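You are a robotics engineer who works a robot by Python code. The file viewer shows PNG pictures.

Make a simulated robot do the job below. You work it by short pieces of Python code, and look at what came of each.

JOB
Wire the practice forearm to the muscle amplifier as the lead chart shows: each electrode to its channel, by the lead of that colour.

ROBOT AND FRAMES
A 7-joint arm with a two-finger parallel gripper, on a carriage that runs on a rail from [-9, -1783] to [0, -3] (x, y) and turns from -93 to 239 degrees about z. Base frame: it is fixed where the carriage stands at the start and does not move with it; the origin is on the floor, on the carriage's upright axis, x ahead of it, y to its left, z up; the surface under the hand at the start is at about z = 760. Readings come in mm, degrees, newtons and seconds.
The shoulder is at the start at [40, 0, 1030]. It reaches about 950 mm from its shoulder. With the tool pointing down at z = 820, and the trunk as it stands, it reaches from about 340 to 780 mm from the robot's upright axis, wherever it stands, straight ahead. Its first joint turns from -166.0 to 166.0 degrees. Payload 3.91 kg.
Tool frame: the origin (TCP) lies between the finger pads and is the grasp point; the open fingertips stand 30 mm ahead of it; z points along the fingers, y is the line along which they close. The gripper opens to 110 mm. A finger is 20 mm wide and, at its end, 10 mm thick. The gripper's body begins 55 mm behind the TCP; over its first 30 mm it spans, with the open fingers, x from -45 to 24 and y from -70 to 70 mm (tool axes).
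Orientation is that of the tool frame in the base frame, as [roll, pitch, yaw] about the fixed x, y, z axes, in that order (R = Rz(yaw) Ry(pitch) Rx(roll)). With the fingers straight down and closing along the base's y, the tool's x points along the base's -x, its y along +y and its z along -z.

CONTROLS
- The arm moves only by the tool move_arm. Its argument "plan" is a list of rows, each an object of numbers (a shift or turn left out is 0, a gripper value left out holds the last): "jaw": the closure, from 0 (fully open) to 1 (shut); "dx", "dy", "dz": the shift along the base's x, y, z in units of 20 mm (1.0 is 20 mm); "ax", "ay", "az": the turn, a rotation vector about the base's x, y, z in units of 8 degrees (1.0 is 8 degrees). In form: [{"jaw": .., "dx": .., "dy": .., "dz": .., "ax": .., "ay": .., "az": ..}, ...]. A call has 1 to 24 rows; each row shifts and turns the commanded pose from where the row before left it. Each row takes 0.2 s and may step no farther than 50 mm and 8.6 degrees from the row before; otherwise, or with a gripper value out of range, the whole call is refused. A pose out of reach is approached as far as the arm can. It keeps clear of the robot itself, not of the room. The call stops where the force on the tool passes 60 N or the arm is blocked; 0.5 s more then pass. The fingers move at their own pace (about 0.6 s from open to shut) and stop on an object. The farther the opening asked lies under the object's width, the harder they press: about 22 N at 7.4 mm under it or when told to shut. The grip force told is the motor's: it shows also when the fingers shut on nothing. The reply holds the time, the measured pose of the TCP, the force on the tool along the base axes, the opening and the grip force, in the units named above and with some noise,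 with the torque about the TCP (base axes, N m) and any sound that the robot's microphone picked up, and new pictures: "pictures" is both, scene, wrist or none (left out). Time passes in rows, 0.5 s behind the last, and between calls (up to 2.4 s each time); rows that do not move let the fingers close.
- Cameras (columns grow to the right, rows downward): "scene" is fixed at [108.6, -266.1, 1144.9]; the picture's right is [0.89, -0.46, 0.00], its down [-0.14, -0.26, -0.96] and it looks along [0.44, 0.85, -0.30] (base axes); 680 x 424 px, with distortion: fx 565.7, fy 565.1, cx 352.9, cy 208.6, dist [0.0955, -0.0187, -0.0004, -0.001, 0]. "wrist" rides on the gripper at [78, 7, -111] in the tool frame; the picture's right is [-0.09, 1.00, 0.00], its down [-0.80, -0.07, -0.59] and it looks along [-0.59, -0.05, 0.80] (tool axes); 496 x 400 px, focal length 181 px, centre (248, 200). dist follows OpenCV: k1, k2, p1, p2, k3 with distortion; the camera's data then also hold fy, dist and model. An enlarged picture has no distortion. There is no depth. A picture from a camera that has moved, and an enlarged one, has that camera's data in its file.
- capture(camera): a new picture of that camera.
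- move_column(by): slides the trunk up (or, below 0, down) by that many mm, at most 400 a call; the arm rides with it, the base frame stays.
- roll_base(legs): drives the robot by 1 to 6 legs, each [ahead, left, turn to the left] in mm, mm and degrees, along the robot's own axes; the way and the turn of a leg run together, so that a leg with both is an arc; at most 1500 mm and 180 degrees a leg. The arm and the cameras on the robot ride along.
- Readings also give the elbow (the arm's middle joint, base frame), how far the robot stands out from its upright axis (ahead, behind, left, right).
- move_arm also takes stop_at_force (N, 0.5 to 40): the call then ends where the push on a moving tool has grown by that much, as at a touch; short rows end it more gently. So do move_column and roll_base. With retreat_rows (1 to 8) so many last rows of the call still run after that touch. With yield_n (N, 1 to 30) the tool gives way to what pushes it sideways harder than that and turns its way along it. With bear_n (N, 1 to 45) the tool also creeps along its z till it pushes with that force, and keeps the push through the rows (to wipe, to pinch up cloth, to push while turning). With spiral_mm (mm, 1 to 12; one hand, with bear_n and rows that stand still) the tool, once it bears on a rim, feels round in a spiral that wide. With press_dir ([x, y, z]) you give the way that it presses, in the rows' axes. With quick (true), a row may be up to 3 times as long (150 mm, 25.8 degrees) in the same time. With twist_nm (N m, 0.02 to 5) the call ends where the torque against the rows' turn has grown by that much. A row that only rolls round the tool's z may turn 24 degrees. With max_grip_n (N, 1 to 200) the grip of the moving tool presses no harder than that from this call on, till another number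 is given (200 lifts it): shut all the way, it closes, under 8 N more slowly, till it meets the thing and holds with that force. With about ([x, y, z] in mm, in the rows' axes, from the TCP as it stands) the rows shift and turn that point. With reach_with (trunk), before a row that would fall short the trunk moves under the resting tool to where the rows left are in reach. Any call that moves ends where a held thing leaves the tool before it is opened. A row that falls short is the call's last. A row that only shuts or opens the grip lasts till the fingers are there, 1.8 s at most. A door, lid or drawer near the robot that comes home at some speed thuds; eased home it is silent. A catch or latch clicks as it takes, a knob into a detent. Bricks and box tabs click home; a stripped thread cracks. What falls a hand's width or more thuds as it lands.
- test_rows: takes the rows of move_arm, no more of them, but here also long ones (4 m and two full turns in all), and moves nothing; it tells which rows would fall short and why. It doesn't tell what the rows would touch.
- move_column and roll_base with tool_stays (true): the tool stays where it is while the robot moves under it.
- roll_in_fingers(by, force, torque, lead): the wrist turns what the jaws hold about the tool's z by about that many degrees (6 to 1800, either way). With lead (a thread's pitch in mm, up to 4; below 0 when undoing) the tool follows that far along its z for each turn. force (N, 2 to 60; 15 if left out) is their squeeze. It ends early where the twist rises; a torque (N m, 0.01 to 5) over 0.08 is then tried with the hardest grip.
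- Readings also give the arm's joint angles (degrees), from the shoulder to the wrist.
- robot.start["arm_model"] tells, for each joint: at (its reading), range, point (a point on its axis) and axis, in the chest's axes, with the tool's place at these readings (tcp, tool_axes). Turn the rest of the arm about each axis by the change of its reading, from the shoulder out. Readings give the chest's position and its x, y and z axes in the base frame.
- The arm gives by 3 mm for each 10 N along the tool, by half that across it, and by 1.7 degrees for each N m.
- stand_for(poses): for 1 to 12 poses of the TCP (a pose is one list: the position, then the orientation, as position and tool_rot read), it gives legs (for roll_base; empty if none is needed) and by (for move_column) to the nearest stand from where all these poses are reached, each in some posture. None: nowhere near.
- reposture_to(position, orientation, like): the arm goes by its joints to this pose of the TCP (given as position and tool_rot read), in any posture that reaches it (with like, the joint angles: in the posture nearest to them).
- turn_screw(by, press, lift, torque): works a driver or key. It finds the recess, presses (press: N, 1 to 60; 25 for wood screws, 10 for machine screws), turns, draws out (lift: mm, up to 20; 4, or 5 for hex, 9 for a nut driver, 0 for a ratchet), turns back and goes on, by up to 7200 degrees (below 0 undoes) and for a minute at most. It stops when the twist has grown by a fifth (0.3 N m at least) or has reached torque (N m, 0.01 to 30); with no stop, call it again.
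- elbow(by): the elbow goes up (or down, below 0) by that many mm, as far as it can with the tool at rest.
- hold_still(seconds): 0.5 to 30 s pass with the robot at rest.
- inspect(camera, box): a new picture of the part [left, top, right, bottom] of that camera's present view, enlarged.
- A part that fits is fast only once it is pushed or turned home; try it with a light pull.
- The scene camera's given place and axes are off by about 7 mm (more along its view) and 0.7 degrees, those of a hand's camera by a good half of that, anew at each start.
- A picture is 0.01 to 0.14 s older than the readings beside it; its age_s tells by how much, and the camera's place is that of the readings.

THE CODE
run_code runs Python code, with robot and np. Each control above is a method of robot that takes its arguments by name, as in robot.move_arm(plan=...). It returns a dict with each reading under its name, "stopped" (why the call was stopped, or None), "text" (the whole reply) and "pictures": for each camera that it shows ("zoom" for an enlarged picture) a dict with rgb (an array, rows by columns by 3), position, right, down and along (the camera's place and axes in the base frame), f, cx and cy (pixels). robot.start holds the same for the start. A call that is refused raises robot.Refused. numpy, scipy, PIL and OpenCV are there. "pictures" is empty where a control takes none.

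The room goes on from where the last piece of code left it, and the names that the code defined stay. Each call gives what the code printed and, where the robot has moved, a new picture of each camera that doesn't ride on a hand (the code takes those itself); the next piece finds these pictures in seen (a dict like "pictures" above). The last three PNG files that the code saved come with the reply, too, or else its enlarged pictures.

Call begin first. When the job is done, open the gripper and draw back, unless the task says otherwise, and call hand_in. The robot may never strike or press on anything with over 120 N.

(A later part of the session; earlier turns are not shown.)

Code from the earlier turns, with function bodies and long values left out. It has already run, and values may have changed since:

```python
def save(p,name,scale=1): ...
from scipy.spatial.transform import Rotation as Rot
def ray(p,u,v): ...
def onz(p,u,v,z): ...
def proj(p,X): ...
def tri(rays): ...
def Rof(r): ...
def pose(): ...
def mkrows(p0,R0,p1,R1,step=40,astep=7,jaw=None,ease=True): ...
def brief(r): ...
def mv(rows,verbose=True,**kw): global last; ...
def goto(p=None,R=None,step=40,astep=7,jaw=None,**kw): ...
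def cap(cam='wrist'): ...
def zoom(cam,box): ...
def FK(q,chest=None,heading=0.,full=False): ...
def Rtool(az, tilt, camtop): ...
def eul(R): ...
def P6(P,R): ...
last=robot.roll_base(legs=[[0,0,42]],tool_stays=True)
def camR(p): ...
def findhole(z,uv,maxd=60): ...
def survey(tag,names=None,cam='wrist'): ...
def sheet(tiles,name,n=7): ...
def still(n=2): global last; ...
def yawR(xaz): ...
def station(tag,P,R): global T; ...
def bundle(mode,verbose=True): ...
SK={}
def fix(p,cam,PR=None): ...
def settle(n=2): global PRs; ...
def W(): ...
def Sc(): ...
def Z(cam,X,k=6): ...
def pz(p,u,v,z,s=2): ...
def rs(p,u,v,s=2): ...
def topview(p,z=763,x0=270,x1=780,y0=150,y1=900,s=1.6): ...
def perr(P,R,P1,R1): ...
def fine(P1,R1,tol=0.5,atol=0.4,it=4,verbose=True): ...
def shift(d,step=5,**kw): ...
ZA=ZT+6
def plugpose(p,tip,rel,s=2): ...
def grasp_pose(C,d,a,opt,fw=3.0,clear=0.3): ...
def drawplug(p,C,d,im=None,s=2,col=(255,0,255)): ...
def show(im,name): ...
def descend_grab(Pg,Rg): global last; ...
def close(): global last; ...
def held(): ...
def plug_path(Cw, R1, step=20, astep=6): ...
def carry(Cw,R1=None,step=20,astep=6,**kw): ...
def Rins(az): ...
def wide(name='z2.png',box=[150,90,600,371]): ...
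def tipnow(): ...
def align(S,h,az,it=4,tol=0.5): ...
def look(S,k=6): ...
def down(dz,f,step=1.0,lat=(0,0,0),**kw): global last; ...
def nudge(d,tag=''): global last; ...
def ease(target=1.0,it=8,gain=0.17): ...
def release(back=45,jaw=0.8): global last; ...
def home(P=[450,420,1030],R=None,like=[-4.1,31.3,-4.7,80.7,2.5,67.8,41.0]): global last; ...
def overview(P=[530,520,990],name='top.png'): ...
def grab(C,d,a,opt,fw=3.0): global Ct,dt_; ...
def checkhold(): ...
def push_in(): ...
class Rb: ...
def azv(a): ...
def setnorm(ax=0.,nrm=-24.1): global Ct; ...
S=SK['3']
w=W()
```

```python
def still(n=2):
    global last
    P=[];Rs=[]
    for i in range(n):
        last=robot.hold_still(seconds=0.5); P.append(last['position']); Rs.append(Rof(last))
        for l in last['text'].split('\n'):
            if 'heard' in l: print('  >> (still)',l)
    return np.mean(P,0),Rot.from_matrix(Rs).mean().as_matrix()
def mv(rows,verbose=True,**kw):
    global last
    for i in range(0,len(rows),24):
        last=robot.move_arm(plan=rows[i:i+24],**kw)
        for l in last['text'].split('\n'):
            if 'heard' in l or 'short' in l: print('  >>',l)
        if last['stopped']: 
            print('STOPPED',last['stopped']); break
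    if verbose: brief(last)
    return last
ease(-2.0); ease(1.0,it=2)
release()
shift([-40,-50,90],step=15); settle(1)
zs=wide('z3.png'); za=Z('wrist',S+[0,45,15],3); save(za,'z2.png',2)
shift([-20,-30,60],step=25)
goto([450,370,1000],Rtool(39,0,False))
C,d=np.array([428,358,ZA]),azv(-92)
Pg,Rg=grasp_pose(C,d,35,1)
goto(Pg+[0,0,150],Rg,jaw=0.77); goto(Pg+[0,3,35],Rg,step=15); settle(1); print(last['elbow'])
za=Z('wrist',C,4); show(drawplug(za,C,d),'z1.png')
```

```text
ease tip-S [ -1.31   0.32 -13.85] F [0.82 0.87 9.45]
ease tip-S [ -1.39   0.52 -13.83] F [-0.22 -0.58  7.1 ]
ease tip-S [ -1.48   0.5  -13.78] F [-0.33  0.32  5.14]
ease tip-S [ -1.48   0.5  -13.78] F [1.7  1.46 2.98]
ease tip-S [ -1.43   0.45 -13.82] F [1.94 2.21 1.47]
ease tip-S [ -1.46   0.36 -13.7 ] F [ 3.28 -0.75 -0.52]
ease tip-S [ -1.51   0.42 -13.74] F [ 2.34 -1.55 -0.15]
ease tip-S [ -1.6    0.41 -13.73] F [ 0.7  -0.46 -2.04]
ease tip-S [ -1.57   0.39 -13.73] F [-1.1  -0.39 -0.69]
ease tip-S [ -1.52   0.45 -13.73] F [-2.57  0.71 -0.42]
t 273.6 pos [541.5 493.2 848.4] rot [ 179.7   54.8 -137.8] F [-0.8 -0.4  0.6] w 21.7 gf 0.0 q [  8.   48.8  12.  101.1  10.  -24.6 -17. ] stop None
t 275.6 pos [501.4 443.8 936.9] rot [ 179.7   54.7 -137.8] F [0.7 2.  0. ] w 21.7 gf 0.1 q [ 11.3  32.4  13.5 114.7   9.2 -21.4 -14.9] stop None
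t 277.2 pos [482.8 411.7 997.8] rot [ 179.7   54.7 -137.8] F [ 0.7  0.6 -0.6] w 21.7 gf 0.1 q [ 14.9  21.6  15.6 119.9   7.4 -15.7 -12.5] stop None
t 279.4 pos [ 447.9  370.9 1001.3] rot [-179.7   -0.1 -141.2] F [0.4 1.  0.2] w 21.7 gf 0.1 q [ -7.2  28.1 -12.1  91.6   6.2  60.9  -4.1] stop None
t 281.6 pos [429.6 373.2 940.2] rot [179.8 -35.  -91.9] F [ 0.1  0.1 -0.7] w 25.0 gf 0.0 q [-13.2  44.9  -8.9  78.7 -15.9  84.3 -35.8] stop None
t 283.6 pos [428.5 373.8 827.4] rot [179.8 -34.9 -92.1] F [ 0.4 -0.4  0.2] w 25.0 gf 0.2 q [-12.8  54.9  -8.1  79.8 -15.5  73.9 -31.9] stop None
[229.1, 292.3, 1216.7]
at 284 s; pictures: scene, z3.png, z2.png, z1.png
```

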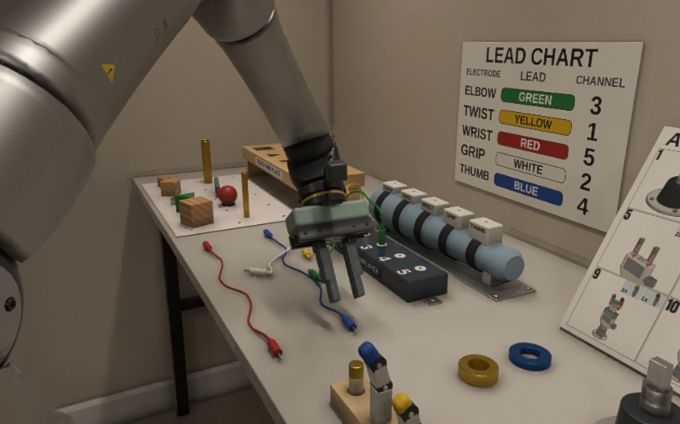

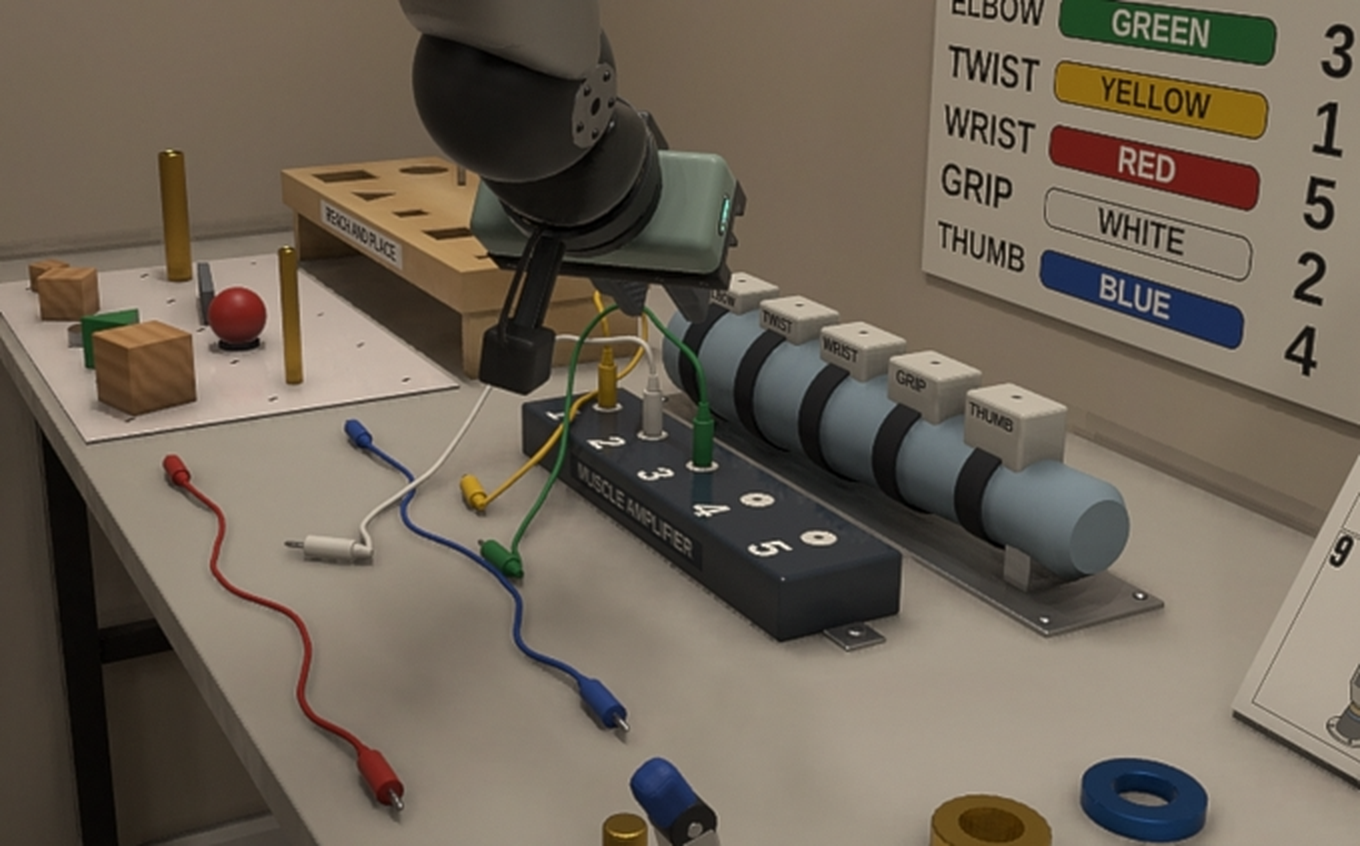

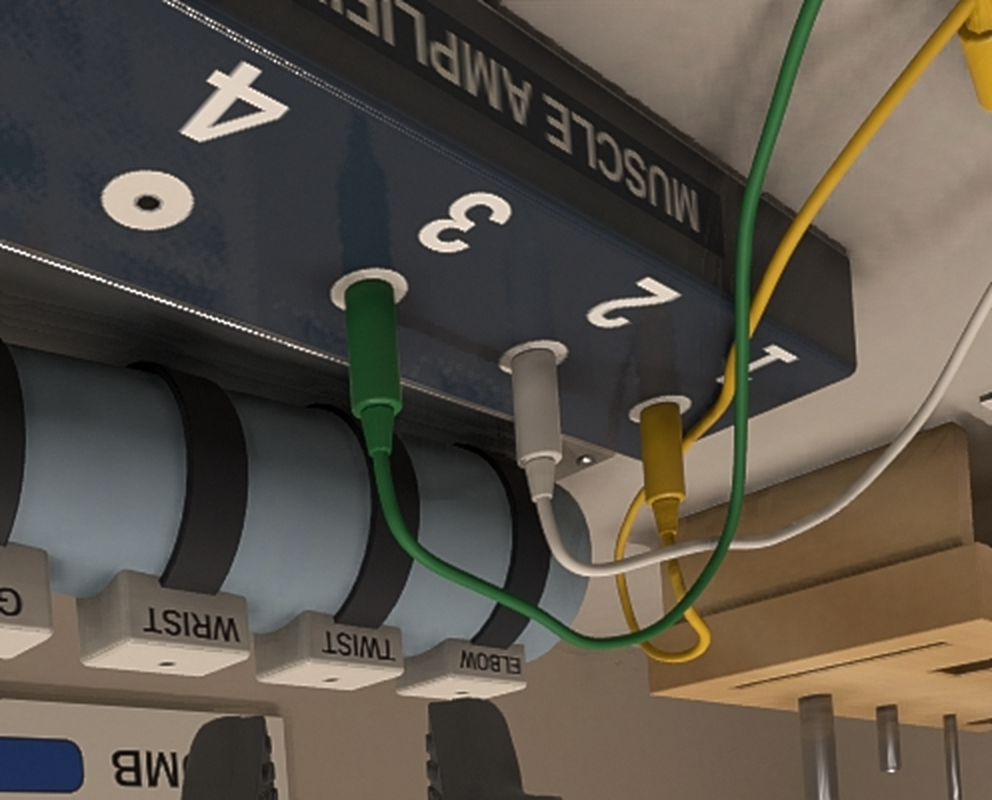

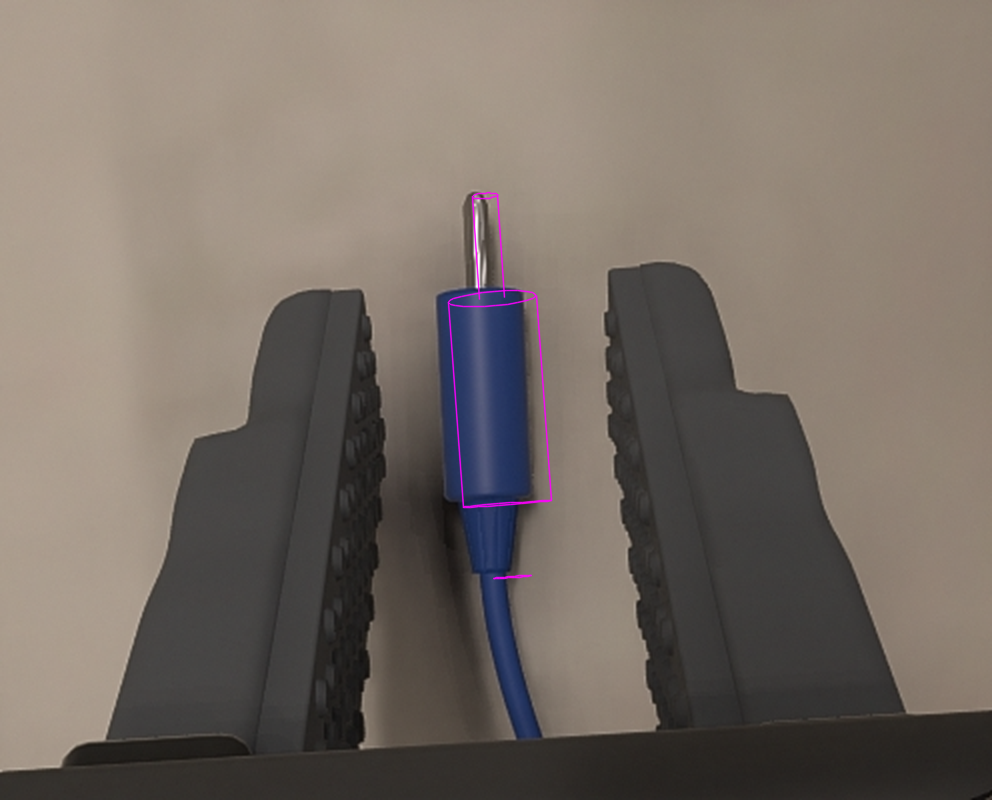

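```python
C,d=plugpose(za,(475,191),(493,573)); print(C,d)
grab(C,d,35,1,fw=2.0)
shift([0,-20,25],step=6); setnorm(); za,zs=checkhold()
```

```text
len 52.070521773862026
[429.93 357.24 766.2 ] [-0.06 -1.    0.  ]
t 284.7 pos [430.6 372.4 819.5] rot [179.8 -34.9 -93.1] F [-0.7 -1.  -0.6] w 25.0 gf 0.0 q [-12.4  55.9  -8.2  79.1 -15.1  73.8 -31.5] stop None
t 286.1 pos [431.  372.7 798.3] rot [-179.8  -35.   -93.7] F [-0.3 -0.1  0.3] w 25.0 gf 0.0 q [-12.4  58.1  -8.2  78.4 -15.   72.4 -30.5] stop None
touch [ 0.13 -0.52 -0.11] stopped in row 10: the force on the tool changed by as much as was asked; the commanded pose now lies on the row's line, as far along as the tool got
rest [ 0.13 -0.52 -0.11] [-0.27, -0.38, 0.04] [0.01 0.16 0.05]
t 291.1 pos [431.  371.9 790.7] rot [-179.8  -35.   -93.7] F [-0.3  0.5  0. ] w 10.7 gf 21.0 q [-12.3  58.9  -8.1  78.4 -15.   71.6 -30.2] stop None
plug in hand [-2.01  0.22 28.5 ]
[0.82 0.   0.57]
t 293.3 pos [430.9 353.1 814.9] rot [-179.8  -35.   -93.7] F [-1.   0.8  0.5] w 10.7 gf 20.6 q [-11.7  54.6  -8.6  83.  -15.7  71.  -31.2] stop None
Ct [-1.79  0.   28.17] axial 14.69506197490419
at 294 s; pictures: scene, z1.png, z2.png
```

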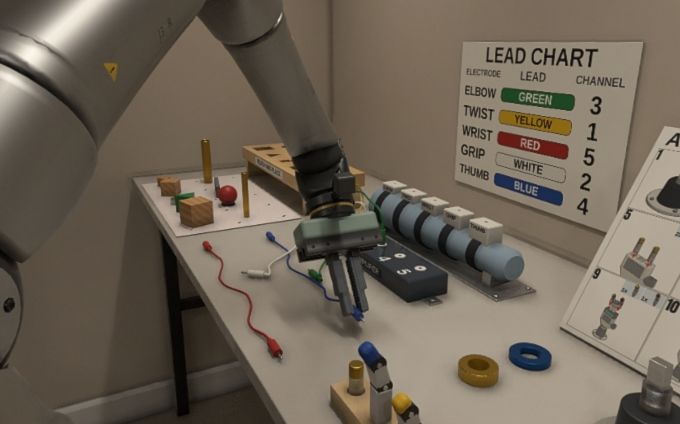

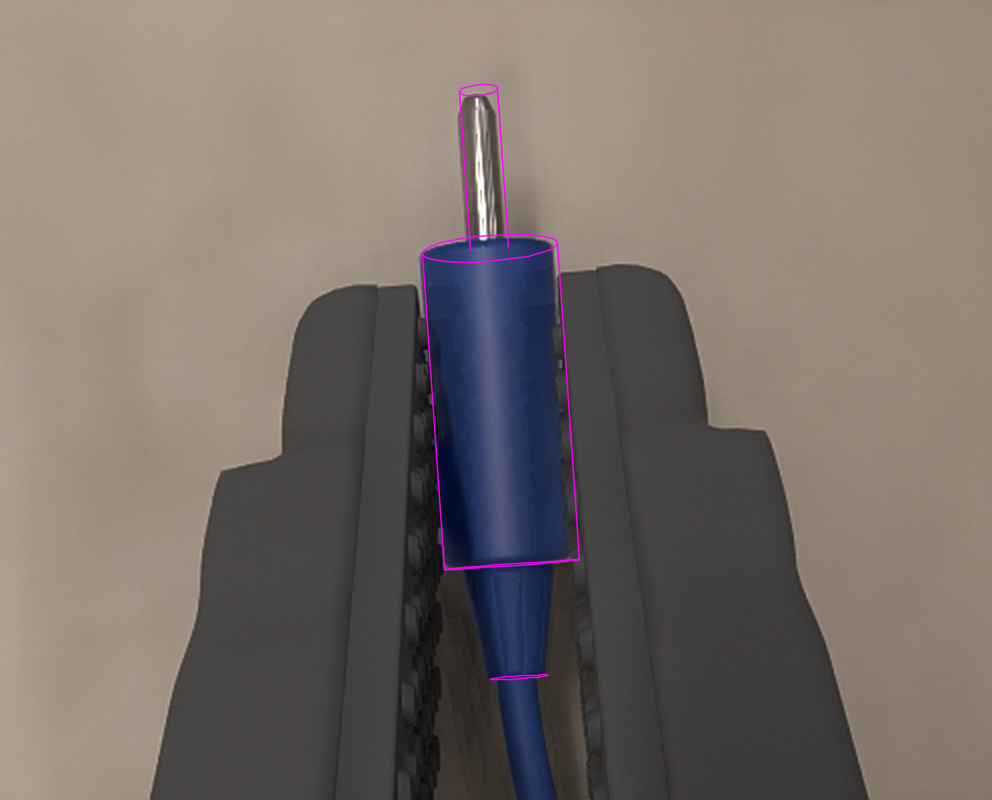

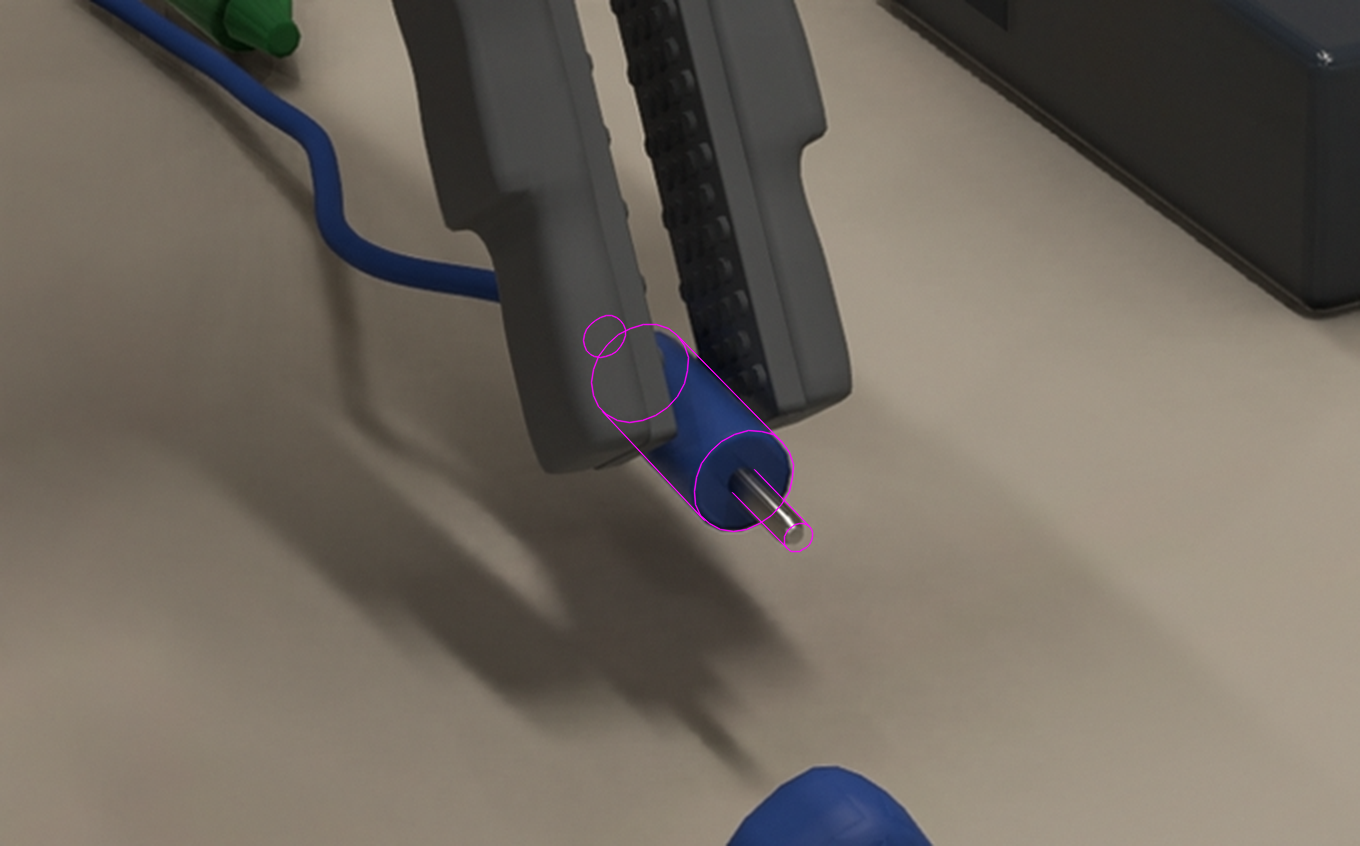

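```python
setnorm(-0.3)
carry([410,270,840],None,step=8); settle(1); zs=wide('z1.png')
carry([415,190,900],None,step=8); settle(1); zs=wide()
```

```text
Ct [-2.03  0.   28.  ] axial 14.395061974904191
t 296.6 pos [412.1 284.2 864.8] rot [-179.8  -35.   -93.7] F [0. 0. 0.] w 10.7 gf 20.7 q [-10.4  42.4 -10.5  98.6 -18.2  66.6 -32.7] stop None
t 300.2 pos [413.9 205.3 923.6] rot [-179.8  -34.9  -93.7] F [-1.1 -0.1  0.6] w 10.7 gf 20.5 q [ -6.5  31.2 -13.4 108.4 -21.9  65.6 -38. ] stop None
at 301 s; pictures: scene, z1.png, z2.png
```

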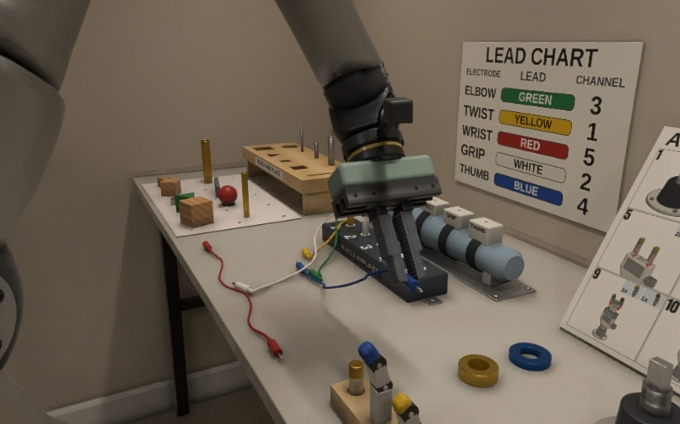

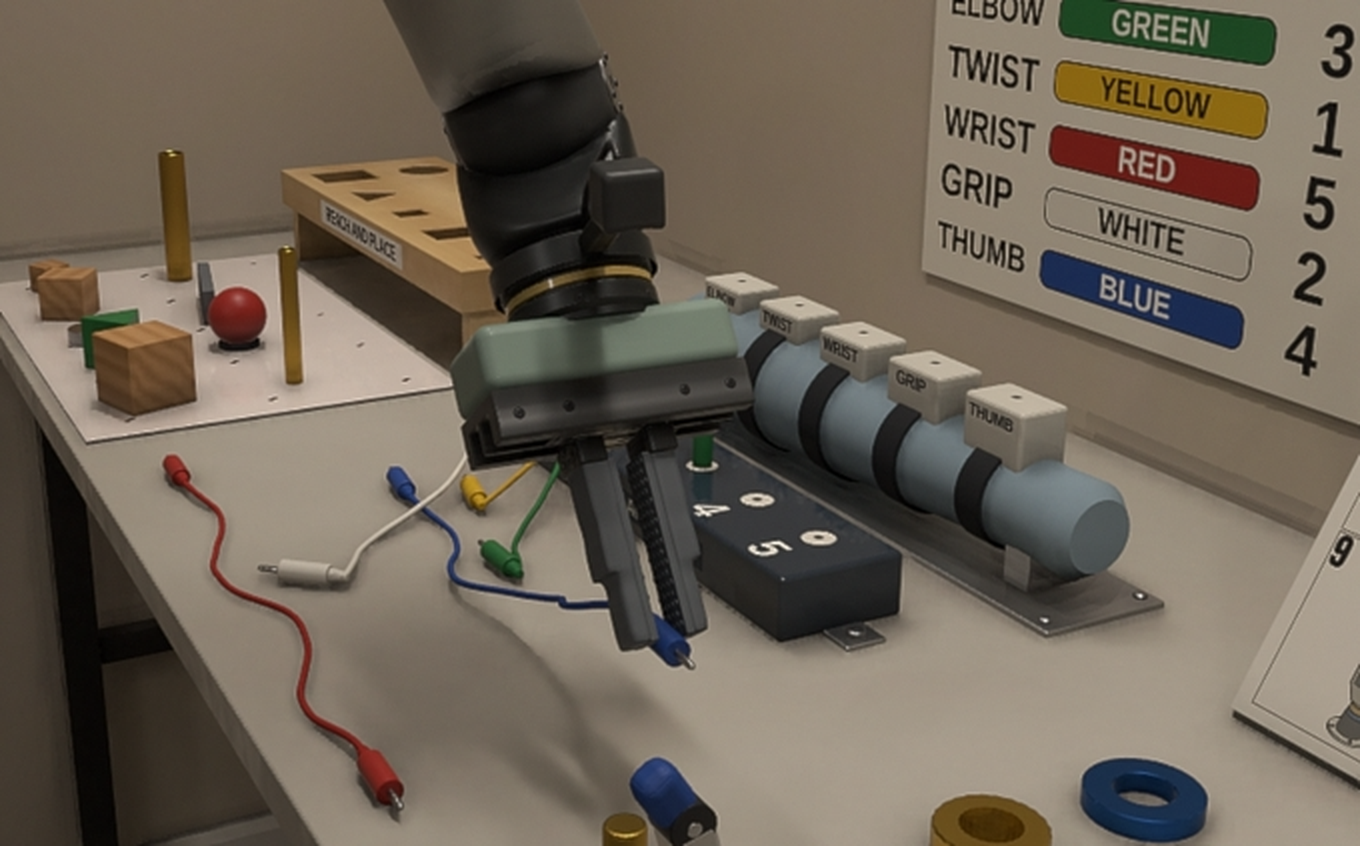

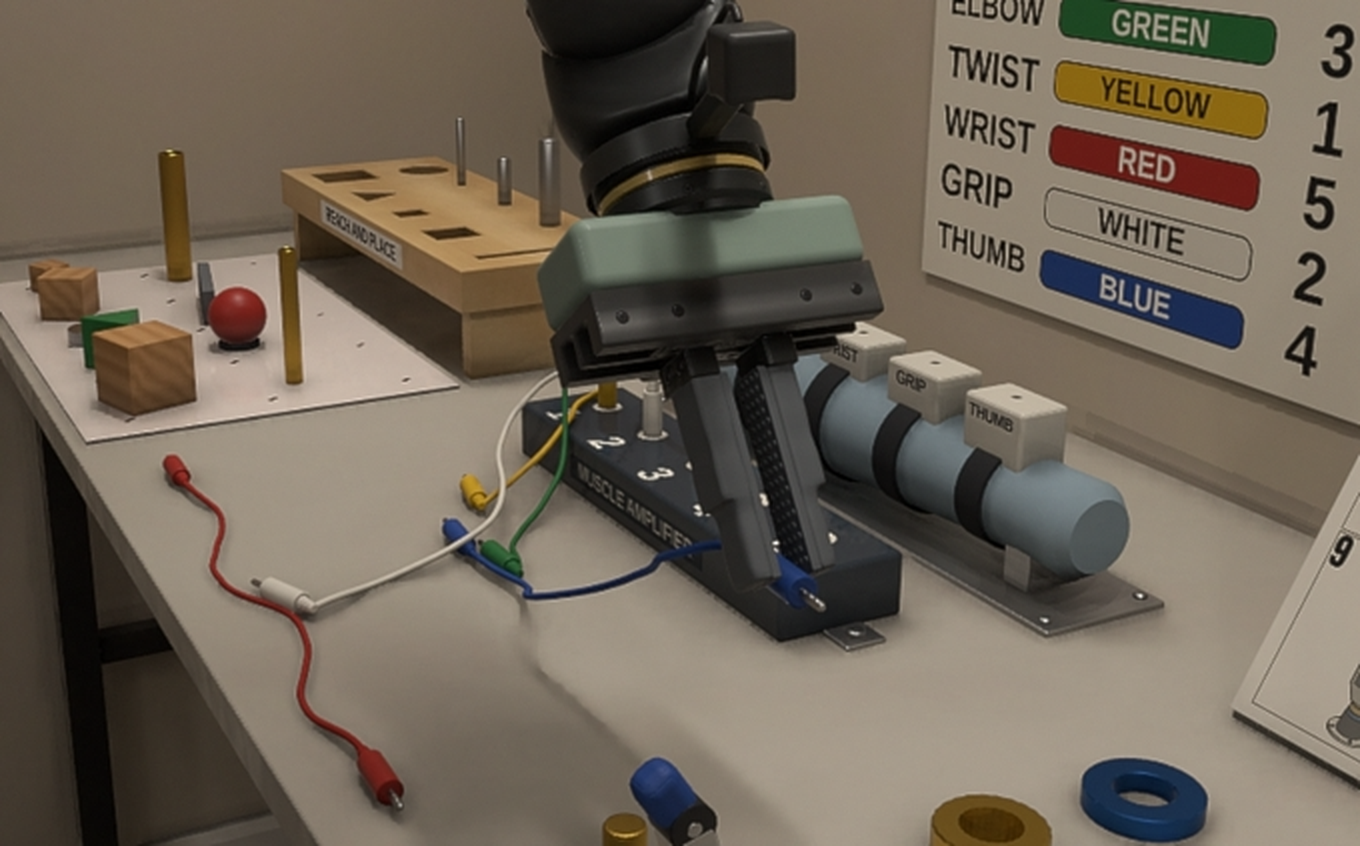

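```python
carry([425,140,915],None,step=6); settle(1); zs=wide('z1.png')
carry([435,100,935],None,step=6); settle(1); zs=wide()
```

```text
t 303.3 pos [426.9 155.5 939.2] rot [-179.8  -35.   -93.7] F [ 0.  -1.   0.1] w 10.7 gf 20.1 q [ -2.8  27.7 -15.6 111.6 -24.5  63.7 -42. ] stop None
t 306.2 pos [435.3 114.5 958. ] rot [-179.7  -35.   -93.7] F [-0.7 -0.3  0.1] w 10.7 gf 20.8 q [  0.3  24.5 -17.5 113.2 -26.6  63.2 -46. ] stop None
at 307 s; pictures: scene, z1.png, z2.png
```

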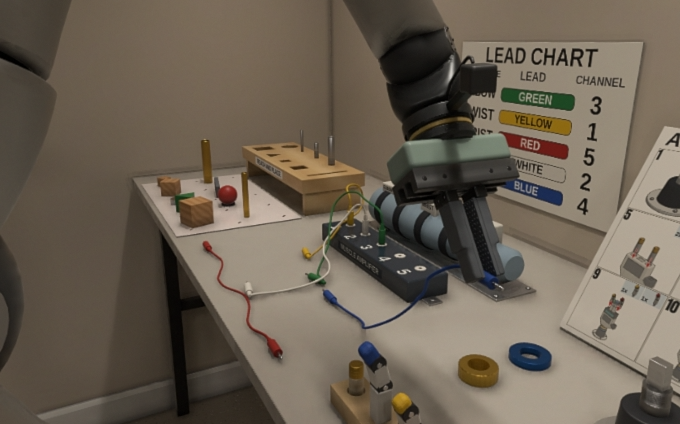

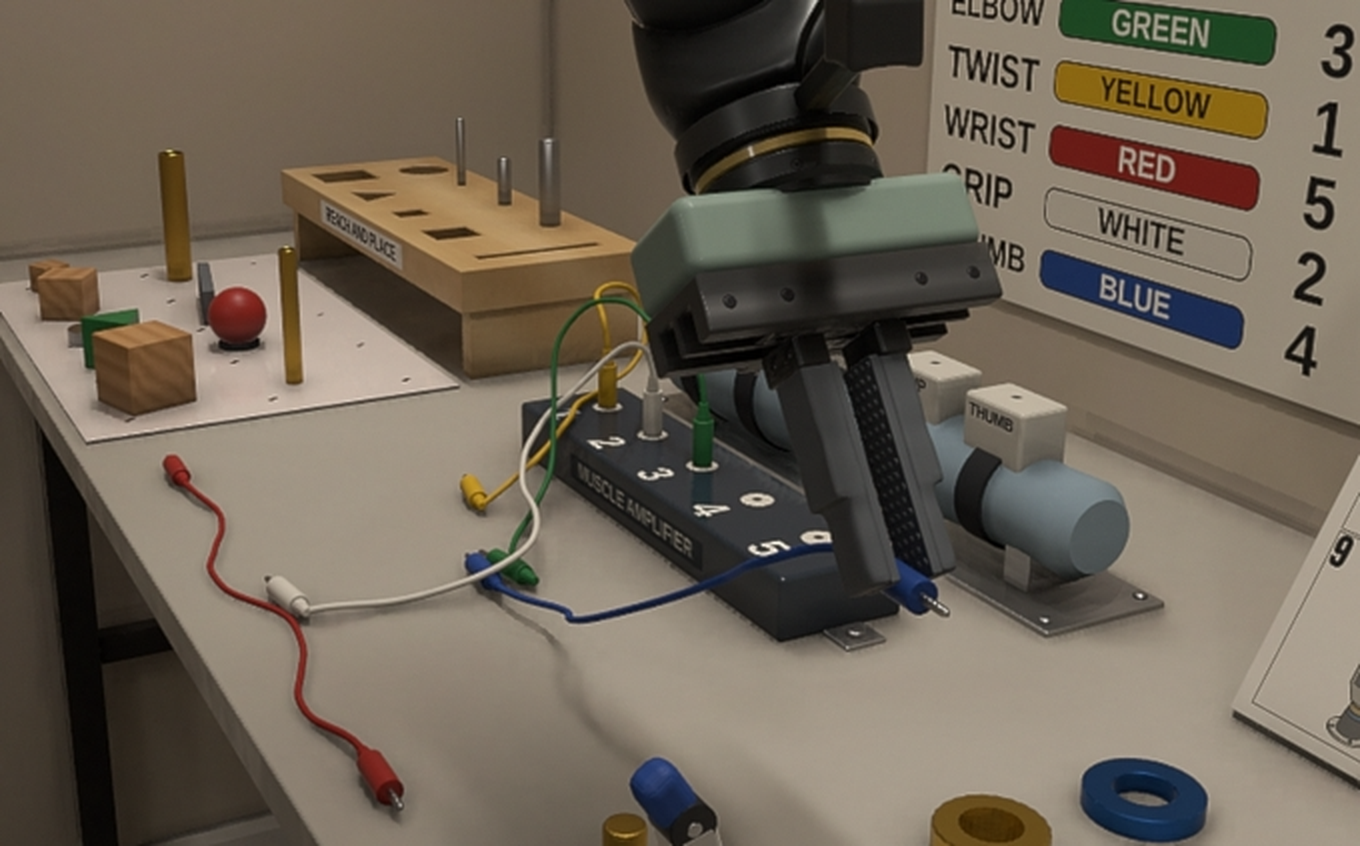

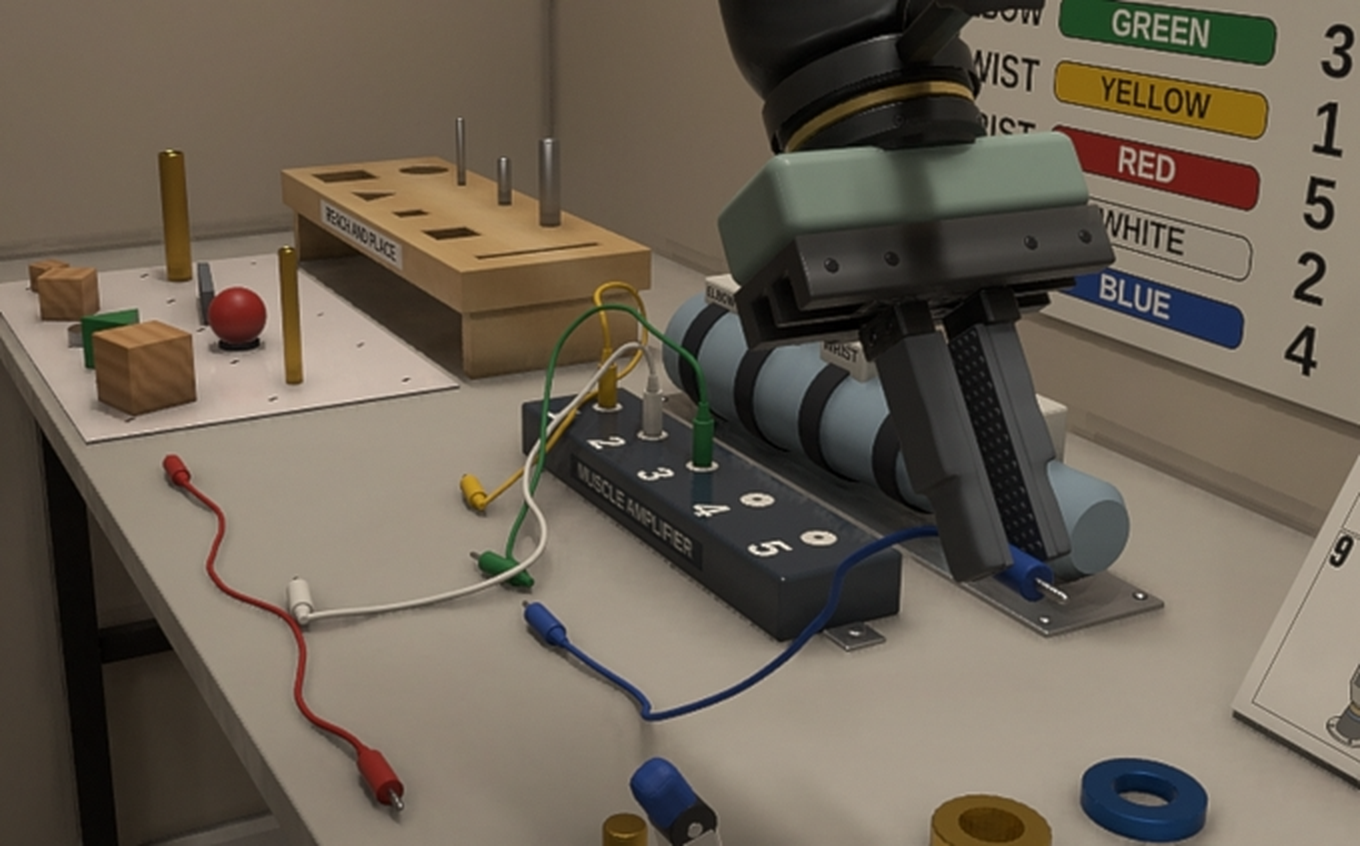

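```python
S=SK['4']
carry([490,135,950],Rtool(15,0,False),step=12); print(last['elbow'])
carry([560,215,955],Rins(21),step=12); print(last['elbow']); settle(1); zs=wide('z1.png')
carry([600,350,935],Rins(30),step=12)
carry([594,455,910],Rins(38),step=12); settle(1); zs=wide(); w=W(); save(w,'wa.png',2)
```

```text
t 310.1 pos [487.3 136.7 980.9] rot [ 179.9   -0.1 -165. ] F [-0.1 -0.6  0.5] w 10.7 gf 20.6 q [  9.3  20.9 -22.5 108.2  10.   53.  -10.2] stop None
[181.6, 102.2, 1372.3]
t 313.2 pos [538.8 204.5 966.2] rot [-179.8   55.  -158.8] F [ 0.   0.4 -0.5] w 10.7 gf 20.3 q [ 53.8  22.5  35.1 131.3  16.  -26.5 -25.2] stop None
[206.2, 9.6, 1366.1]
t 316.9 pos [577.8 338.  950.6] rot [ 179.8   55.2 -150.1] F [-0.8 -0.3  0.8] w 10.7 gf 20.7 q [ 34.9  33.2  28.4 114.5  24.3 -22.6 -34.7] stop None
t 319.6 pos [575.9 439.5 923.2] rot [-179.8   54.9 -142. ] F [0.4 0.1 0.3] w 10.7 gf 20.7 q [ 24.4  41.8  26.3 103.7  27.1 -20.5 -40.3] stop None
at 320 s; pictures: scene, z1.png, z2.png, wa.png
```

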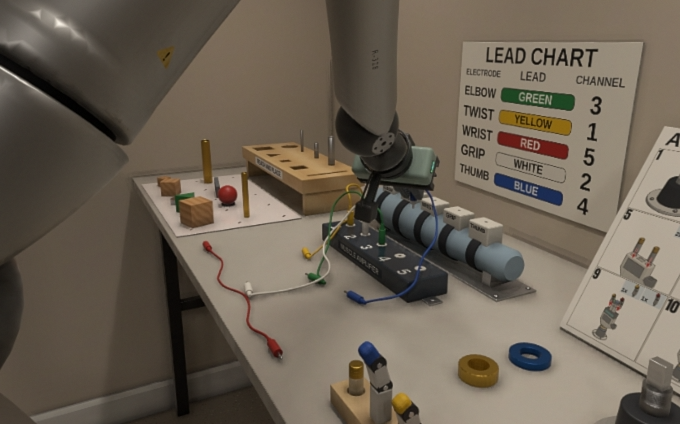

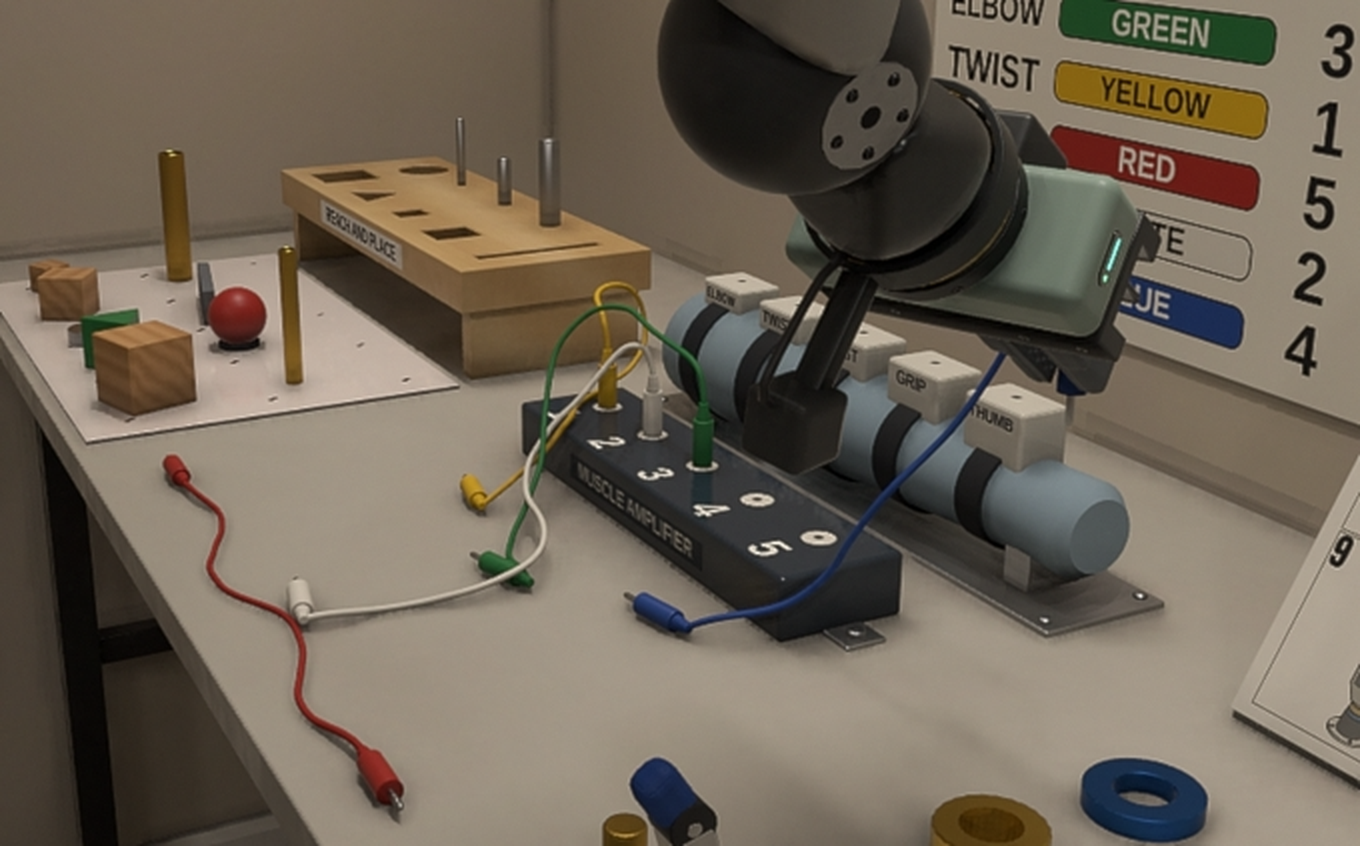

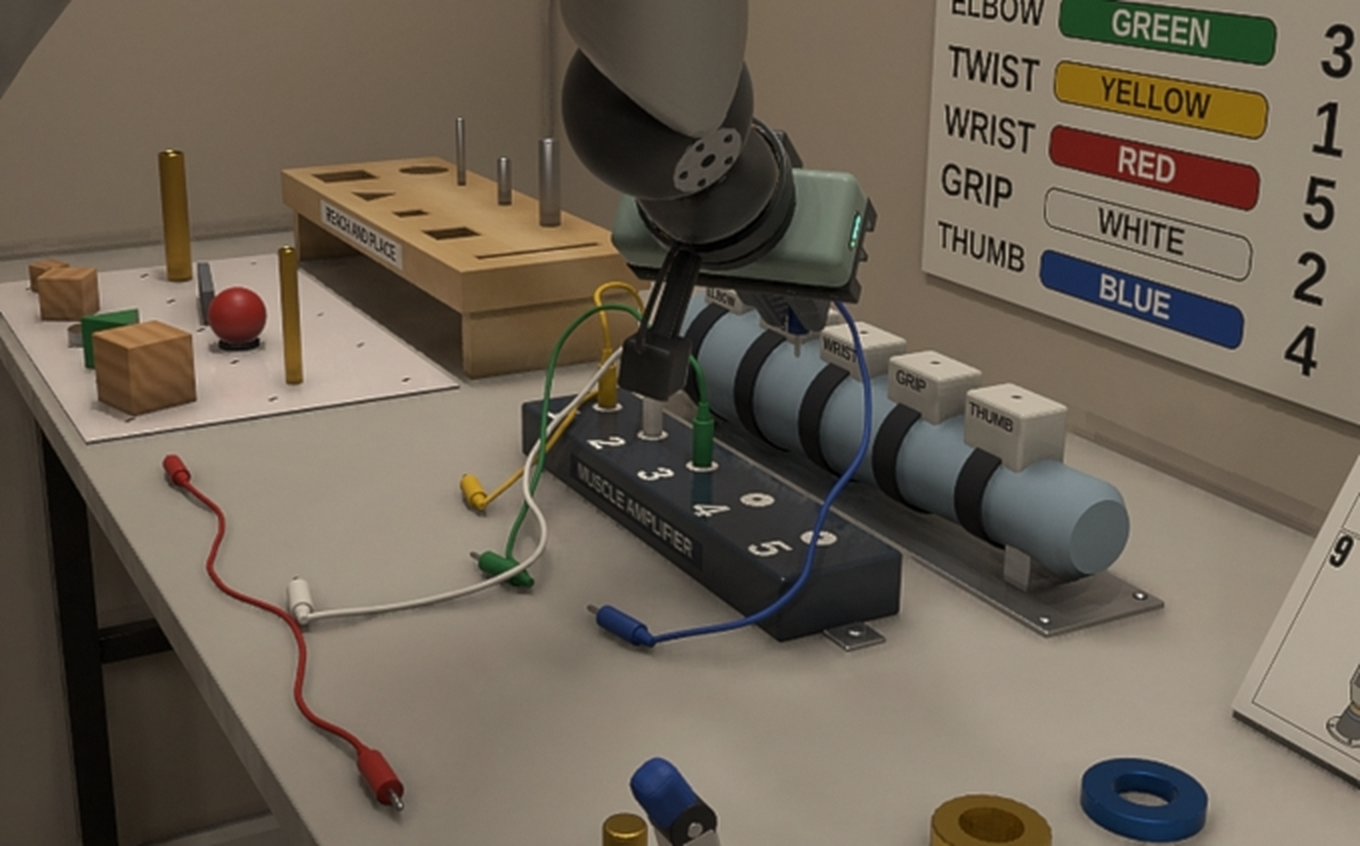

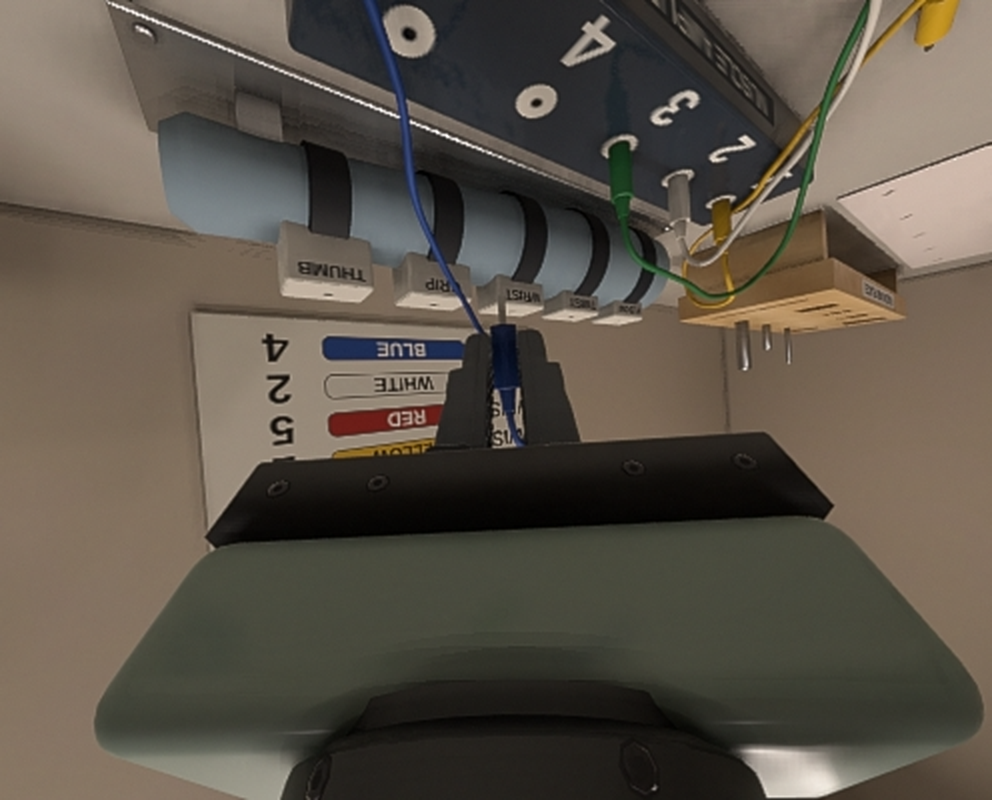

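```python
carry([600,330,940],Rins(45),step=12); print(last['elbow']); settle(1); zs=wide('z1.png')
carry([610,340,920],Rins(62),step=12); print(last['elbow']); settle(1); zs=wide(); w=W(); save(w,'wa.png',2)
```

```text
t 323.1 pos [581.2 311.  955.2] rot [ 179.9   55.2 -134.9] F [-0.8  0.   0.1] w 10.7 gf 20.7 q [ 57.4  39.5  47.2 114.    0.5 -13.1 -35.1] stop None
[288.2, -20.4, 1306.8]
t 324.9 pos [601.1 321.9 934.9] rot [ 179.6   55.2 -118.3] F [ 0.4 -0.3 -0.6] w 10.7 gf 20.4 q [ 66.8  55.6  60.  104.4 -15.2   2.9 -44. ] stop None
[335.4, -82.7, 1227.9]
at 326 s; pictures: scene, z1.png, z2.png, wa.png
```

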